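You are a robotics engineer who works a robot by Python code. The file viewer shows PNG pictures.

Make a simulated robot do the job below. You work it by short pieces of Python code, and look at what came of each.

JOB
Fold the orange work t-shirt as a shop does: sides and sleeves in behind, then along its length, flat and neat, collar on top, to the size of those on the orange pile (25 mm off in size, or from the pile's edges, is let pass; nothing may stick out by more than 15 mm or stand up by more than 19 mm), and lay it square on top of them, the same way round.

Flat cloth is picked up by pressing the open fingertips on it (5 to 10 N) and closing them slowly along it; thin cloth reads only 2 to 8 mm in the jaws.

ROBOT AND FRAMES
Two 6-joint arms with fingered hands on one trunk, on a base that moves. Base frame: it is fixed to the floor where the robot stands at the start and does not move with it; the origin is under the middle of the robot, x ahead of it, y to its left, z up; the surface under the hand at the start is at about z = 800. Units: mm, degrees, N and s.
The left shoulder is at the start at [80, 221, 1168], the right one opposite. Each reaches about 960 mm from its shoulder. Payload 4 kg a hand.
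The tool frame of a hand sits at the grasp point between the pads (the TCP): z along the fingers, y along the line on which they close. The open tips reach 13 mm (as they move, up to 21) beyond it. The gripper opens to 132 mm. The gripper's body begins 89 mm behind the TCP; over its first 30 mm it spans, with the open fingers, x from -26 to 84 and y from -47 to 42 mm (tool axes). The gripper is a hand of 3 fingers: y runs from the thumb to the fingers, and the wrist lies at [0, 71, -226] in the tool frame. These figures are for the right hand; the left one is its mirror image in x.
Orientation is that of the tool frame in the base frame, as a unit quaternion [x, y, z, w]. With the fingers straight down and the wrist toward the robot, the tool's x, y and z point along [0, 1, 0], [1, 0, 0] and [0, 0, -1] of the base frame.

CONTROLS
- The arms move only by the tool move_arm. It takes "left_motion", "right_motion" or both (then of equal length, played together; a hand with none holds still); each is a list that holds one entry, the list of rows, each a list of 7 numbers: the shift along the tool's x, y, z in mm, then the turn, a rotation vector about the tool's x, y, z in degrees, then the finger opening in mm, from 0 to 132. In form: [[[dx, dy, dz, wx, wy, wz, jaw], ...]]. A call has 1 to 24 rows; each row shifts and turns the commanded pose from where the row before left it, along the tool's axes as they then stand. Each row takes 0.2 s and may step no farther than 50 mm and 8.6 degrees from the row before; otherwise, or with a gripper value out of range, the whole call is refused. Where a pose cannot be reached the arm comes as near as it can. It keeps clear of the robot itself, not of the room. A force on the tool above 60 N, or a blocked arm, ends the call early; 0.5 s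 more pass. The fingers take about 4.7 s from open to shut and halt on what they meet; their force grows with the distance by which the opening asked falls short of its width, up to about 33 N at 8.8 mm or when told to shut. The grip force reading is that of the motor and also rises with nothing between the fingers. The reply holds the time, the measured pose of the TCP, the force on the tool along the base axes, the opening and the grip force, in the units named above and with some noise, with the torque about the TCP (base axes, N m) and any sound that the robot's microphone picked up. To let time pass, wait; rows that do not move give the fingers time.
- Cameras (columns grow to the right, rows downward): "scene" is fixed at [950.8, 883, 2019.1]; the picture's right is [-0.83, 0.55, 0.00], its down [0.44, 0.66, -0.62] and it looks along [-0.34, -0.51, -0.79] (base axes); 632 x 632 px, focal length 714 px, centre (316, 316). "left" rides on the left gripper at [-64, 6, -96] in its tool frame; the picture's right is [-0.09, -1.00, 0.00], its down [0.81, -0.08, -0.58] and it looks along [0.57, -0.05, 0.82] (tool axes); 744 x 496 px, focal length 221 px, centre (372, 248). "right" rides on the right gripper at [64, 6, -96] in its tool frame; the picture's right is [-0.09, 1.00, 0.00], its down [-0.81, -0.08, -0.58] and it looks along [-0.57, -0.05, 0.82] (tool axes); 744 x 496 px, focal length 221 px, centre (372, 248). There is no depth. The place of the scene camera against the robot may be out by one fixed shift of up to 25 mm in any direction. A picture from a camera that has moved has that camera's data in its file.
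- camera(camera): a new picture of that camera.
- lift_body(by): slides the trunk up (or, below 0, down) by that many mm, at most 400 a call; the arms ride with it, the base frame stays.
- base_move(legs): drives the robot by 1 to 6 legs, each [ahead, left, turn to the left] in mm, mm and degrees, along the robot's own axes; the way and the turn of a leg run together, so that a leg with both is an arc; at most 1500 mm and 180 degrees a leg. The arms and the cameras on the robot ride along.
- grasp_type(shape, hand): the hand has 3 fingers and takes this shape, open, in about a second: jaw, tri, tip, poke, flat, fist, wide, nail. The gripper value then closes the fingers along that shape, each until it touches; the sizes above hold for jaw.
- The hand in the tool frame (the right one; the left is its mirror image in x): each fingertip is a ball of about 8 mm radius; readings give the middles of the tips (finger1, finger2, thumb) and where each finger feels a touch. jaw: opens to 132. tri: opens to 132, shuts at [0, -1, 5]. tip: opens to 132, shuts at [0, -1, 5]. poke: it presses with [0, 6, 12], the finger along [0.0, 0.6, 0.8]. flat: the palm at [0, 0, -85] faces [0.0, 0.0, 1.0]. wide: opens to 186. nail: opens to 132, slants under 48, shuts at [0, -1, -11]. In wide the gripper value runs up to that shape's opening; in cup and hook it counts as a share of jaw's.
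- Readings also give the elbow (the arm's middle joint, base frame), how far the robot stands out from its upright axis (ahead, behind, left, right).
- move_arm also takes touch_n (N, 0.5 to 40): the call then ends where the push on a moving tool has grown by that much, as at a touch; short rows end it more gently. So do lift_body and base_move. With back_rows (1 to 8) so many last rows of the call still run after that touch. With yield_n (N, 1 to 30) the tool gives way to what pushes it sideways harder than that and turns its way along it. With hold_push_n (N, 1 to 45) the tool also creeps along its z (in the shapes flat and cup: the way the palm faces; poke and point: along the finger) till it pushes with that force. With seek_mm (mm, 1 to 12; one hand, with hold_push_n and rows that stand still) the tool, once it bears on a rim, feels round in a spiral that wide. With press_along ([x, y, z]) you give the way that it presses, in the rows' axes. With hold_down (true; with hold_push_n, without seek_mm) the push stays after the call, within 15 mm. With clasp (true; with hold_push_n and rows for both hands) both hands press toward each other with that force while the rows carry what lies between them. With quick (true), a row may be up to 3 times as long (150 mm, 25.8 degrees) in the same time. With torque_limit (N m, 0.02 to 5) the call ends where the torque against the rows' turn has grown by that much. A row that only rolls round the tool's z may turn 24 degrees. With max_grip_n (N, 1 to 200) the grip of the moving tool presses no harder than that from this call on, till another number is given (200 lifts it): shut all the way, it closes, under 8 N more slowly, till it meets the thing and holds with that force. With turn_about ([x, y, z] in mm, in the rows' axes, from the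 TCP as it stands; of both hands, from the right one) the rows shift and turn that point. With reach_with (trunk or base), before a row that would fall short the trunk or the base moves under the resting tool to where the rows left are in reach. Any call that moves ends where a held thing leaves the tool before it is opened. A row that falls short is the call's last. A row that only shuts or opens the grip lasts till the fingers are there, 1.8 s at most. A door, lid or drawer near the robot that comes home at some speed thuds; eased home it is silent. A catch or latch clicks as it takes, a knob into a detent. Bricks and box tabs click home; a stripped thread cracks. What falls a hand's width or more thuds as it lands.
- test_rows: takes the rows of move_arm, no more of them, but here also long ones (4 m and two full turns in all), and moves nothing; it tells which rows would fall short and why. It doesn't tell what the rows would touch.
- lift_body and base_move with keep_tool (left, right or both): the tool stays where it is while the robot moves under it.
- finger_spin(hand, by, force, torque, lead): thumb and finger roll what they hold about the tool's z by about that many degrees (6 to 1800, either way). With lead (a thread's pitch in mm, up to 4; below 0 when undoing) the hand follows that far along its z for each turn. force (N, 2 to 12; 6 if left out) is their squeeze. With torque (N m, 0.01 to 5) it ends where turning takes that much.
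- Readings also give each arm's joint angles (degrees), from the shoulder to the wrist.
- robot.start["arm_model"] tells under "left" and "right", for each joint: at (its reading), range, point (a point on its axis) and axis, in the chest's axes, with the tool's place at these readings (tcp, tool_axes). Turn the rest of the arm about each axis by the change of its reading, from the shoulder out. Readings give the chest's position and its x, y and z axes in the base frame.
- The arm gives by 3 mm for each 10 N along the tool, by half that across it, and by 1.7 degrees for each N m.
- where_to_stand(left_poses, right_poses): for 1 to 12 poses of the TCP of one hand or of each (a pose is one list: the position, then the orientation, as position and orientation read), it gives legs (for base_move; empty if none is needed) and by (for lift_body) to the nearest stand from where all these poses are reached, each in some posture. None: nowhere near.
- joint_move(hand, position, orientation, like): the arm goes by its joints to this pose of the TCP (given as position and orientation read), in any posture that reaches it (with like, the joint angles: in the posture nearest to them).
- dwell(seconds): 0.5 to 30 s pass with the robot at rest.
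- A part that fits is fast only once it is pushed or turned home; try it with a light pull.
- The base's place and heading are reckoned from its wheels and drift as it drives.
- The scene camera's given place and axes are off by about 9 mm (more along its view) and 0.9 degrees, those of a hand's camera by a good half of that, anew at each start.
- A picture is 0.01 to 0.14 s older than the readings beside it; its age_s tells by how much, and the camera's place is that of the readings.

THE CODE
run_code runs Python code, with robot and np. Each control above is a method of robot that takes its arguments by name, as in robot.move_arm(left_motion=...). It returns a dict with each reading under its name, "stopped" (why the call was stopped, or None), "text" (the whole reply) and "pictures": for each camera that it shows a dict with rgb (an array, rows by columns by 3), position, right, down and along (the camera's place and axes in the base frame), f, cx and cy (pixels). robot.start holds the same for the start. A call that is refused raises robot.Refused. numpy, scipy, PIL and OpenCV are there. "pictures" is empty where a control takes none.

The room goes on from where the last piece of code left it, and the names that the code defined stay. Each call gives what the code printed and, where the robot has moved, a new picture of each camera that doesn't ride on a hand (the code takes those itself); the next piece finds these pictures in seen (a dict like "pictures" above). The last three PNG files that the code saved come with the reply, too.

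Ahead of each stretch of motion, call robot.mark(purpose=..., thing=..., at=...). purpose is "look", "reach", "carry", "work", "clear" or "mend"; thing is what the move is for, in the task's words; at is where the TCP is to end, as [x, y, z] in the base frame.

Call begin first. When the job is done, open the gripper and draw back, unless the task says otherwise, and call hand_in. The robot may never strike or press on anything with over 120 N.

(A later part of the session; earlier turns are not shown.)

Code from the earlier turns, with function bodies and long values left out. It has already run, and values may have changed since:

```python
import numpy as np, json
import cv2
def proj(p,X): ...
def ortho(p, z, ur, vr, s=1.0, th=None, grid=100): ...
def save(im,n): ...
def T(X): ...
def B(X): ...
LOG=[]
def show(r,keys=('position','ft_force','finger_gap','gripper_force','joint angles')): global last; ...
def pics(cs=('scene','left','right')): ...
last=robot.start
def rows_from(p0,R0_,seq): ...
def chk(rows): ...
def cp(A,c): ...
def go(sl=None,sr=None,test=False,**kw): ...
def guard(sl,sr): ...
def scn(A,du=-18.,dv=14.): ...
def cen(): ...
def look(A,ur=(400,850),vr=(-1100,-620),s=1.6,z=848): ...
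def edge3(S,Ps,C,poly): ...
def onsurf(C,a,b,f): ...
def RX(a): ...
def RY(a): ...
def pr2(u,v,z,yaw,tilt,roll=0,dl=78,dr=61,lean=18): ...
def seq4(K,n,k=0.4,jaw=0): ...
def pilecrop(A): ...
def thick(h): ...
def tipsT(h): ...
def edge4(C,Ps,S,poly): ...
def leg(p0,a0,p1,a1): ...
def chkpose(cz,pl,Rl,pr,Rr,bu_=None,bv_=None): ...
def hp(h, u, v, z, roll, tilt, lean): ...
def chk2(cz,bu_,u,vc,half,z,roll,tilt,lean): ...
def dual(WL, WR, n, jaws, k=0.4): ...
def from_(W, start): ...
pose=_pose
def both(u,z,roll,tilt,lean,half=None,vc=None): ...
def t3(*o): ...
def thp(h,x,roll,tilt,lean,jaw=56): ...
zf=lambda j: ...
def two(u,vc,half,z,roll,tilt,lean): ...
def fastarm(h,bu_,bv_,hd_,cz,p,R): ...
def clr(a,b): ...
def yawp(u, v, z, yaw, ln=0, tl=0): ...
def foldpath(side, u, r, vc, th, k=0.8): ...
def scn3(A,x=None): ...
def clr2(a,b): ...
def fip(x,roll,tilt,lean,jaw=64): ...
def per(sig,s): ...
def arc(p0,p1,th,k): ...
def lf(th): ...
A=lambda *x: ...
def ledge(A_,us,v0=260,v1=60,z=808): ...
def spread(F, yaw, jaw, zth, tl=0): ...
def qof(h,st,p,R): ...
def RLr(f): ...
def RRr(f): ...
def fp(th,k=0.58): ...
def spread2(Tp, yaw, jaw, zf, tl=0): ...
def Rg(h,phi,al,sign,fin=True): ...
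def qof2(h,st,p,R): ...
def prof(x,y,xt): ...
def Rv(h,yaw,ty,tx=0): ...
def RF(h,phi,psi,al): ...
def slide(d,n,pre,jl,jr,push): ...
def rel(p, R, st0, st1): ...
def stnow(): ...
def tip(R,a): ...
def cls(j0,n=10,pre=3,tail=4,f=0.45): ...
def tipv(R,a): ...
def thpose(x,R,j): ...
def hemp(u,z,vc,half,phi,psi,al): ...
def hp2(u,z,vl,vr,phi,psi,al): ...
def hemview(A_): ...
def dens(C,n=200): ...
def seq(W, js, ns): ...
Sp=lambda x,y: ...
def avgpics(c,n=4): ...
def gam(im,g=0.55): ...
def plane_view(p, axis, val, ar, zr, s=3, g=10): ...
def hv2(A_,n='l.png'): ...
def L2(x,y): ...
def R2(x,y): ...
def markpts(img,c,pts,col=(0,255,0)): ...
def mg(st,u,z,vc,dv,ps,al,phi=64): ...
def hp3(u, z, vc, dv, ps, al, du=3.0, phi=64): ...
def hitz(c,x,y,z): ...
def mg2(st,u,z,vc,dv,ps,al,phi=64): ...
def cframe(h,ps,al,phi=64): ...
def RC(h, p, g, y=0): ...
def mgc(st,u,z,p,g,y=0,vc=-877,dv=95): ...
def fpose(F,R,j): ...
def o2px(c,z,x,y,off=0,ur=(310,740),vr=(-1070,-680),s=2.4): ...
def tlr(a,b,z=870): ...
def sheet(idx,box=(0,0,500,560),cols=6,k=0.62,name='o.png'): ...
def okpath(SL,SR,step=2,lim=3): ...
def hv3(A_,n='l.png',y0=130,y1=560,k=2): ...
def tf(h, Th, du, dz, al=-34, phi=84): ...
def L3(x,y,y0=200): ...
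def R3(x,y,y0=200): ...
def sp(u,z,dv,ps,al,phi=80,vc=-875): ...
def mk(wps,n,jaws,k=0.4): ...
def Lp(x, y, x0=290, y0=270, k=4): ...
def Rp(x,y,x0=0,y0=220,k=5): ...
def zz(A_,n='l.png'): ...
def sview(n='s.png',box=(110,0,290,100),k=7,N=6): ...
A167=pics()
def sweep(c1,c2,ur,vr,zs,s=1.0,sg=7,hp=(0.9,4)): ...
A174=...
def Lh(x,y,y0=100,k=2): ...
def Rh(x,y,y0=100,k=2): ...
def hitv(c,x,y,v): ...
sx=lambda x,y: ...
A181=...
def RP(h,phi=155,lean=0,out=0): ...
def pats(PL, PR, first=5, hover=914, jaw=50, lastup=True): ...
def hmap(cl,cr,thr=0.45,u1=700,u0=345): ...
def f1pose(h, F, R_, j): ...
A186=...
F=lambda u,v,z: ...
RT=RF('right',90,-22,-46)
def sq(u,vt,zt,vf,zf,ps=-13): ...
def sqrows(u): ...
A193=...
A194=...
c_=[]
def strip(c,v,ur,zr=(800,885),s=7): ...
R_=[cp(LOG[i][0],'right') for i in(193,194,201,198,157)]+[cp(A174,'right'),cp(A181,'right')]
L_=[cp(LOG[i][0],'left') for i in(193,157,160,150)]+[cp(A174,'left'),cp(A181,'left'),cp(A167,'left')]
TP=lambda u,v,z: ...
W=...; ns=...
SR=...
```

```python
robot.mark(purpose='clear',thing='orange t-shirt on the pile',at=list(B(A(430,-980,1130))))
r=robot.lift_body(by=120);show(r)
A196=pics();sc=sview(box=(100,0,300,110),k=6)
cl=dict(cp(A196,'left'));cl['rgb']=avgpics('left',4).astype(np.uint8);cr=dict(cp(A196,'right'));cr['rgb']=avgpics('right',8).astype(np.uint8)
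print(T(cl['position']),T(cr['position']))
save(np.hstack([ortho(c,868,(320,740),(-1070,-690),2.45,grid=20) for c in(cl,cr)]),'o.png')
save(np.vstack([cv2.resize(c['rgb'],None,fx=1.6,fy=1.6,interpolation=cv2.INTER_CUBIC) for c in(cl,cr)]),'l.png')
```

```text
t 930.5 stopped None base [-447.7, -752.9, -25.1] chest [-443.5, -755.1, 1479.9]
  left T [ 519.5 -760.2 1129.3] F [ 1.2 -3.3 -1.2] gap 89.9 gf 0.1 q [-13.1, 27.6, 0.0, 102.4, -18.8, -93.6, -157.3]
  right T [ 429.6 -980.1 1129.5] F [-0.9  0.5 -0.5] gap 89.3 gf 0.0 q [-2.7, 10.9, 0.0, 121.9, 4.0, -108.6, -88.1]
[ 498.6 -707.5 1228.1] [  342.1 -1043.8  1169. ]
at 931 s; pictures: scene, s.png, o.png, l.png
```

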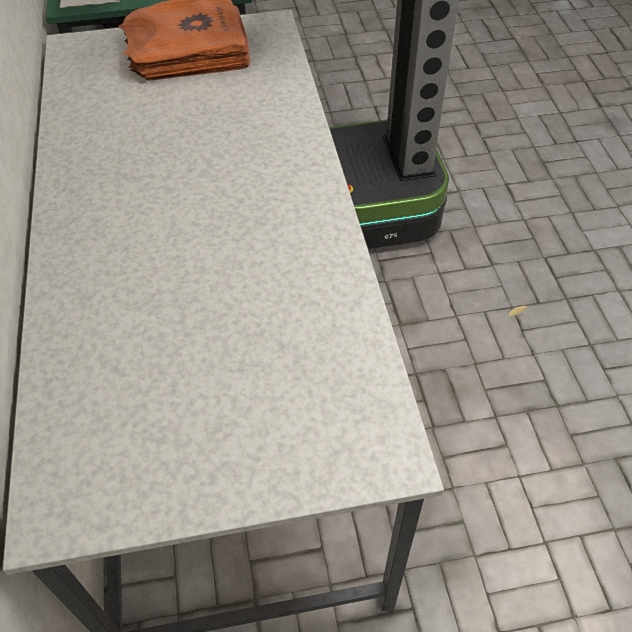

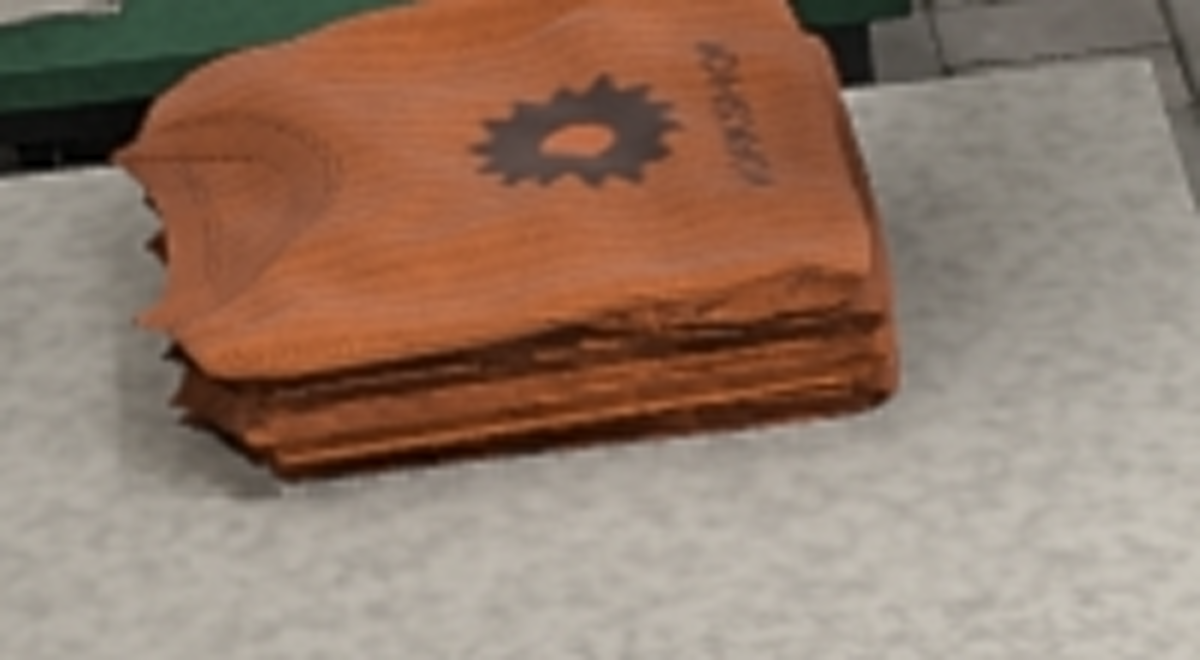

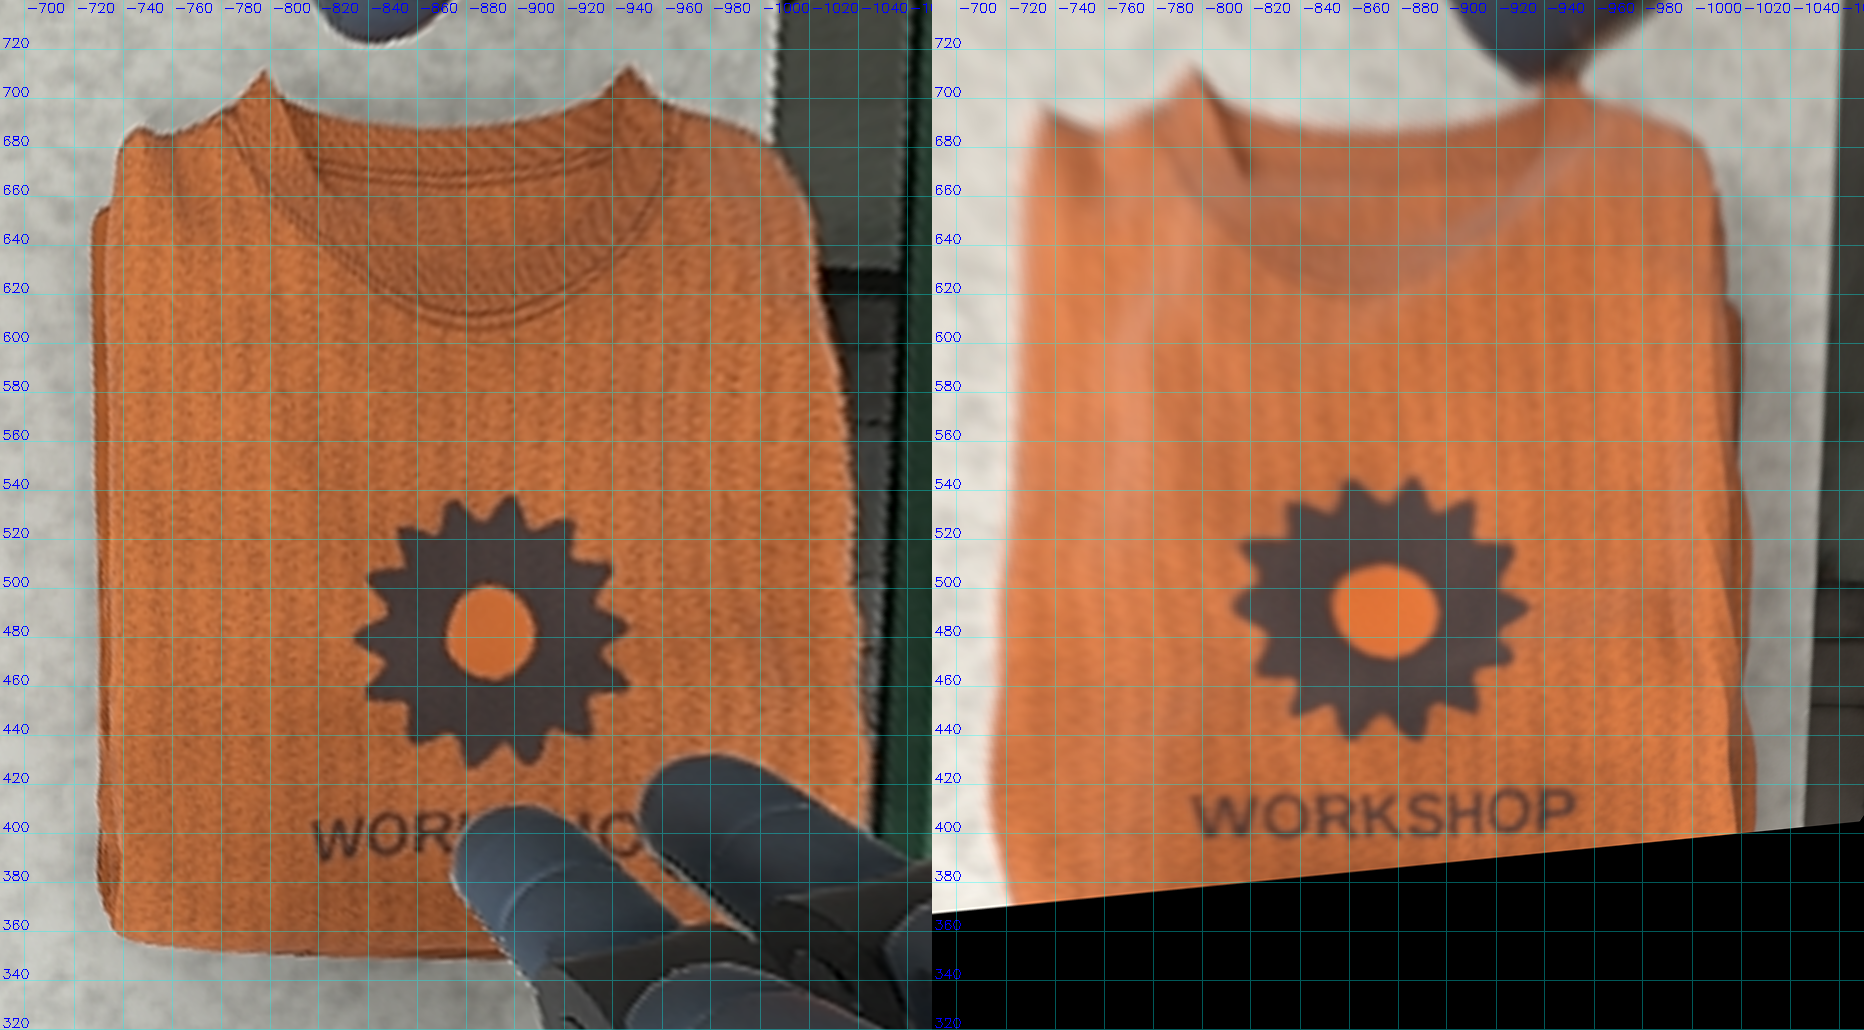

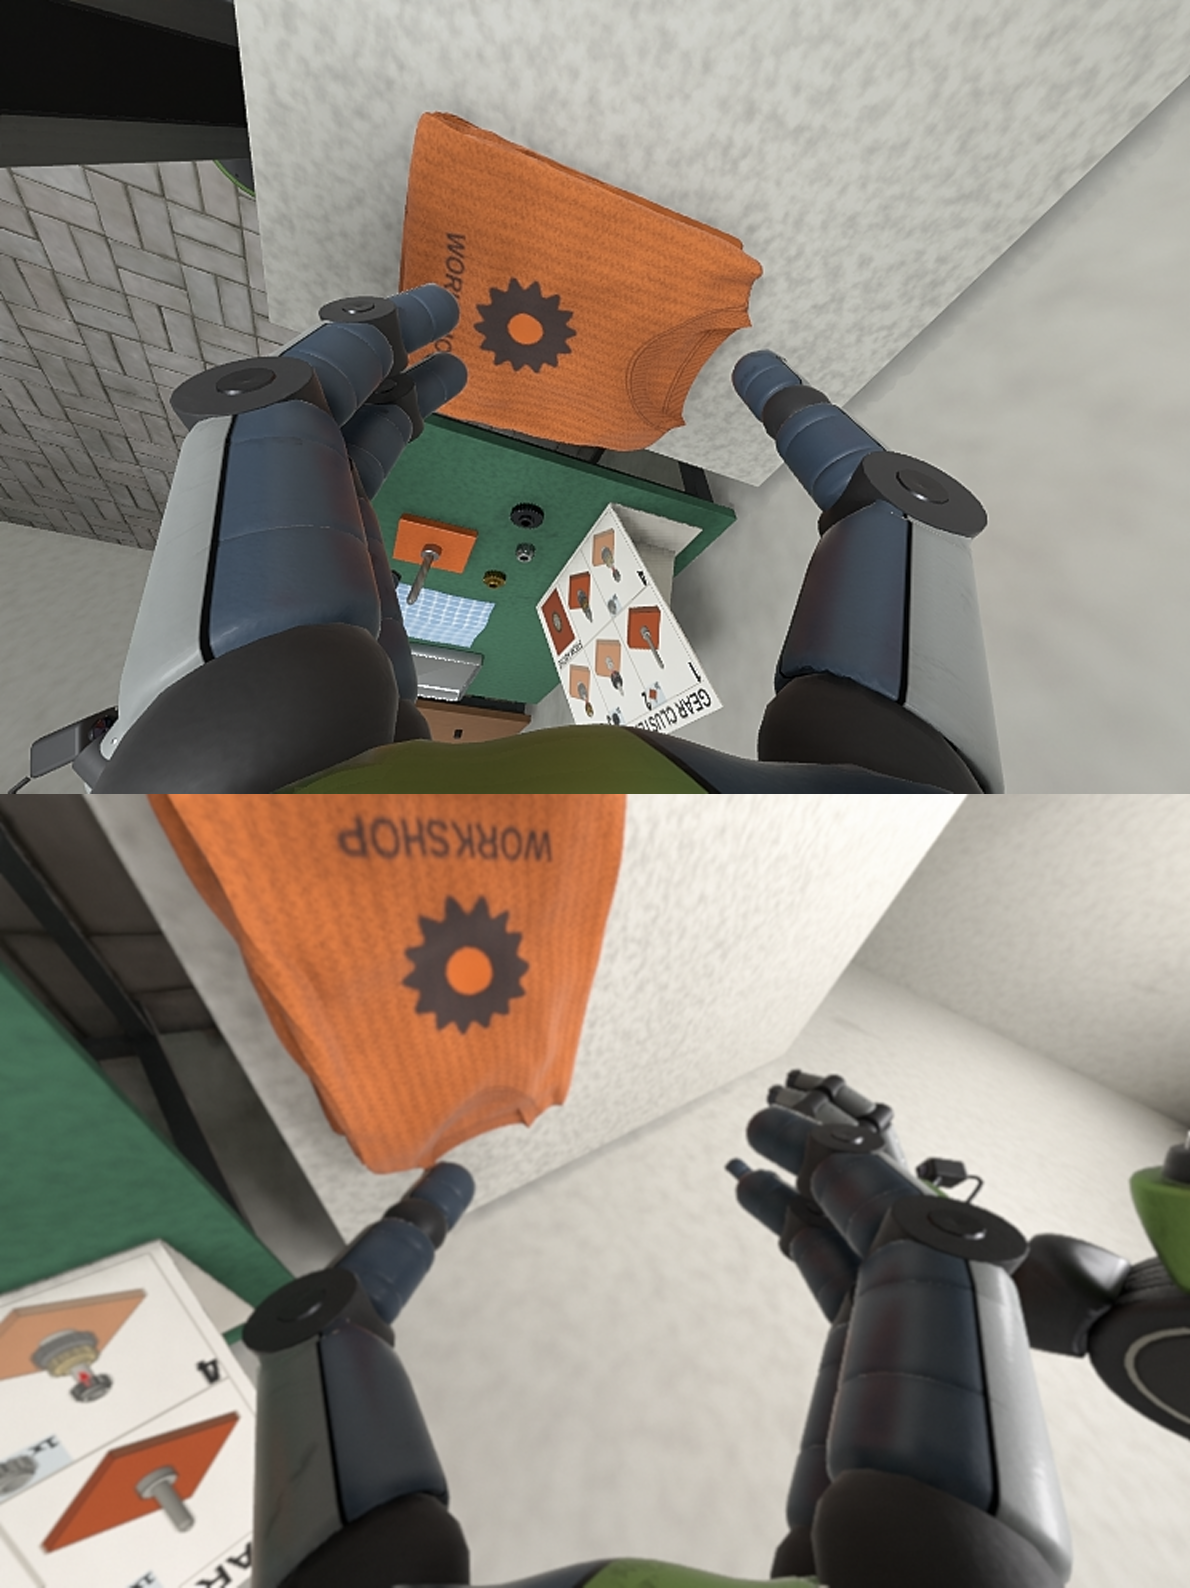

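```python
S=dict(scn3(A196));S['rgb']=sc
a=plane_view(S,'v',-739,(330,730),(845,915),4)
b=plane_view(cp(A193,'right'),'v',-755,(330,730),(845,915),4)
c=plane_view(cp(A186,'left'),'v',-737,(330,730),(845,915),4)
save(np.vstack([a,b,c]),'p.png')
```

```text
at 931 s; pictures: p.png
```

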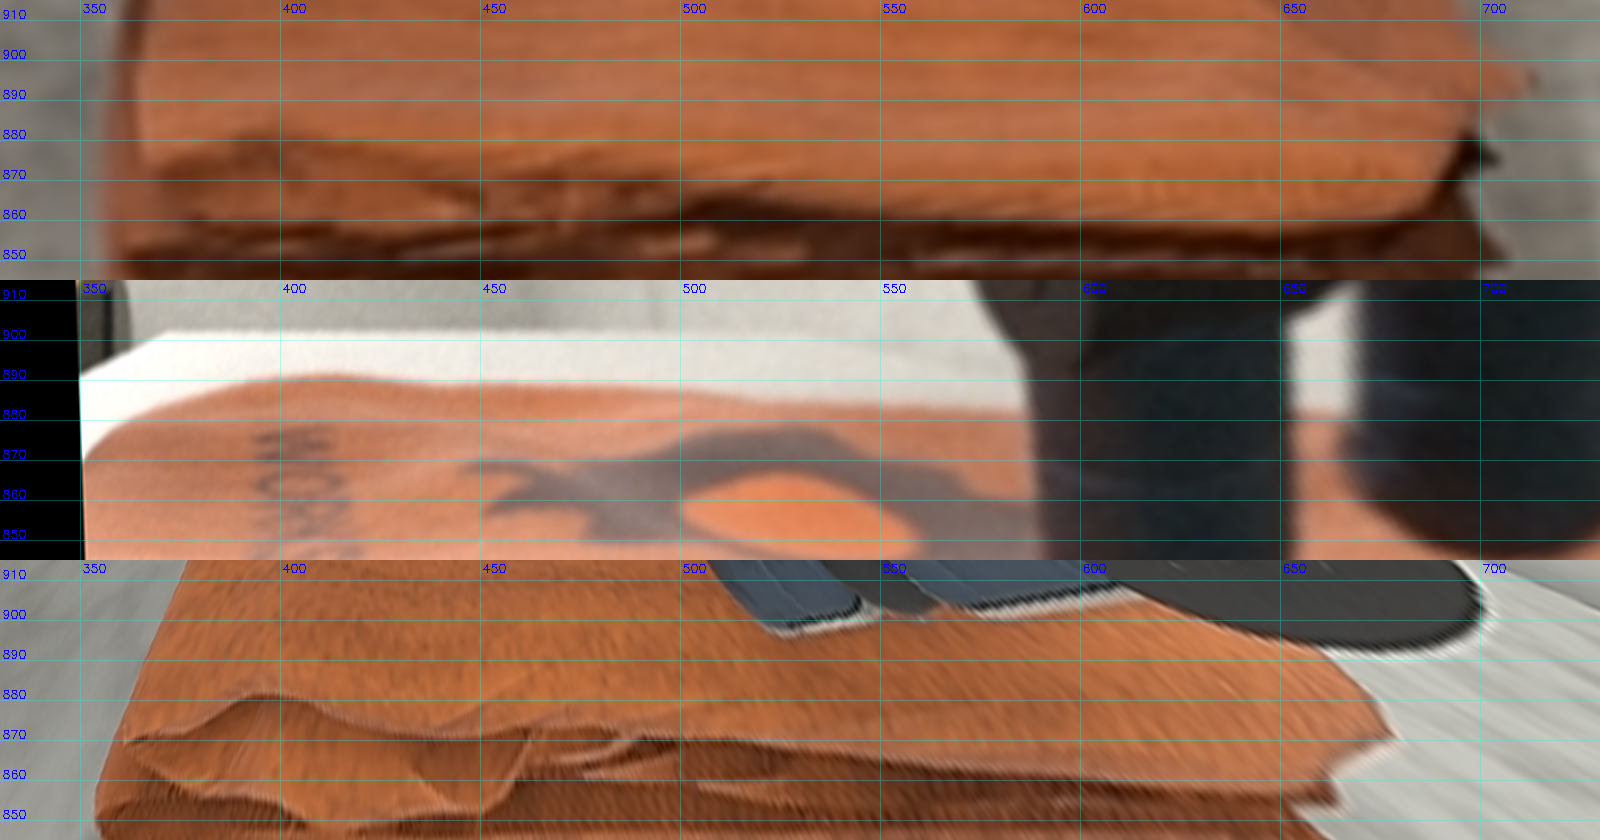

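Request:
hand_in()

```text
Handed in.
```

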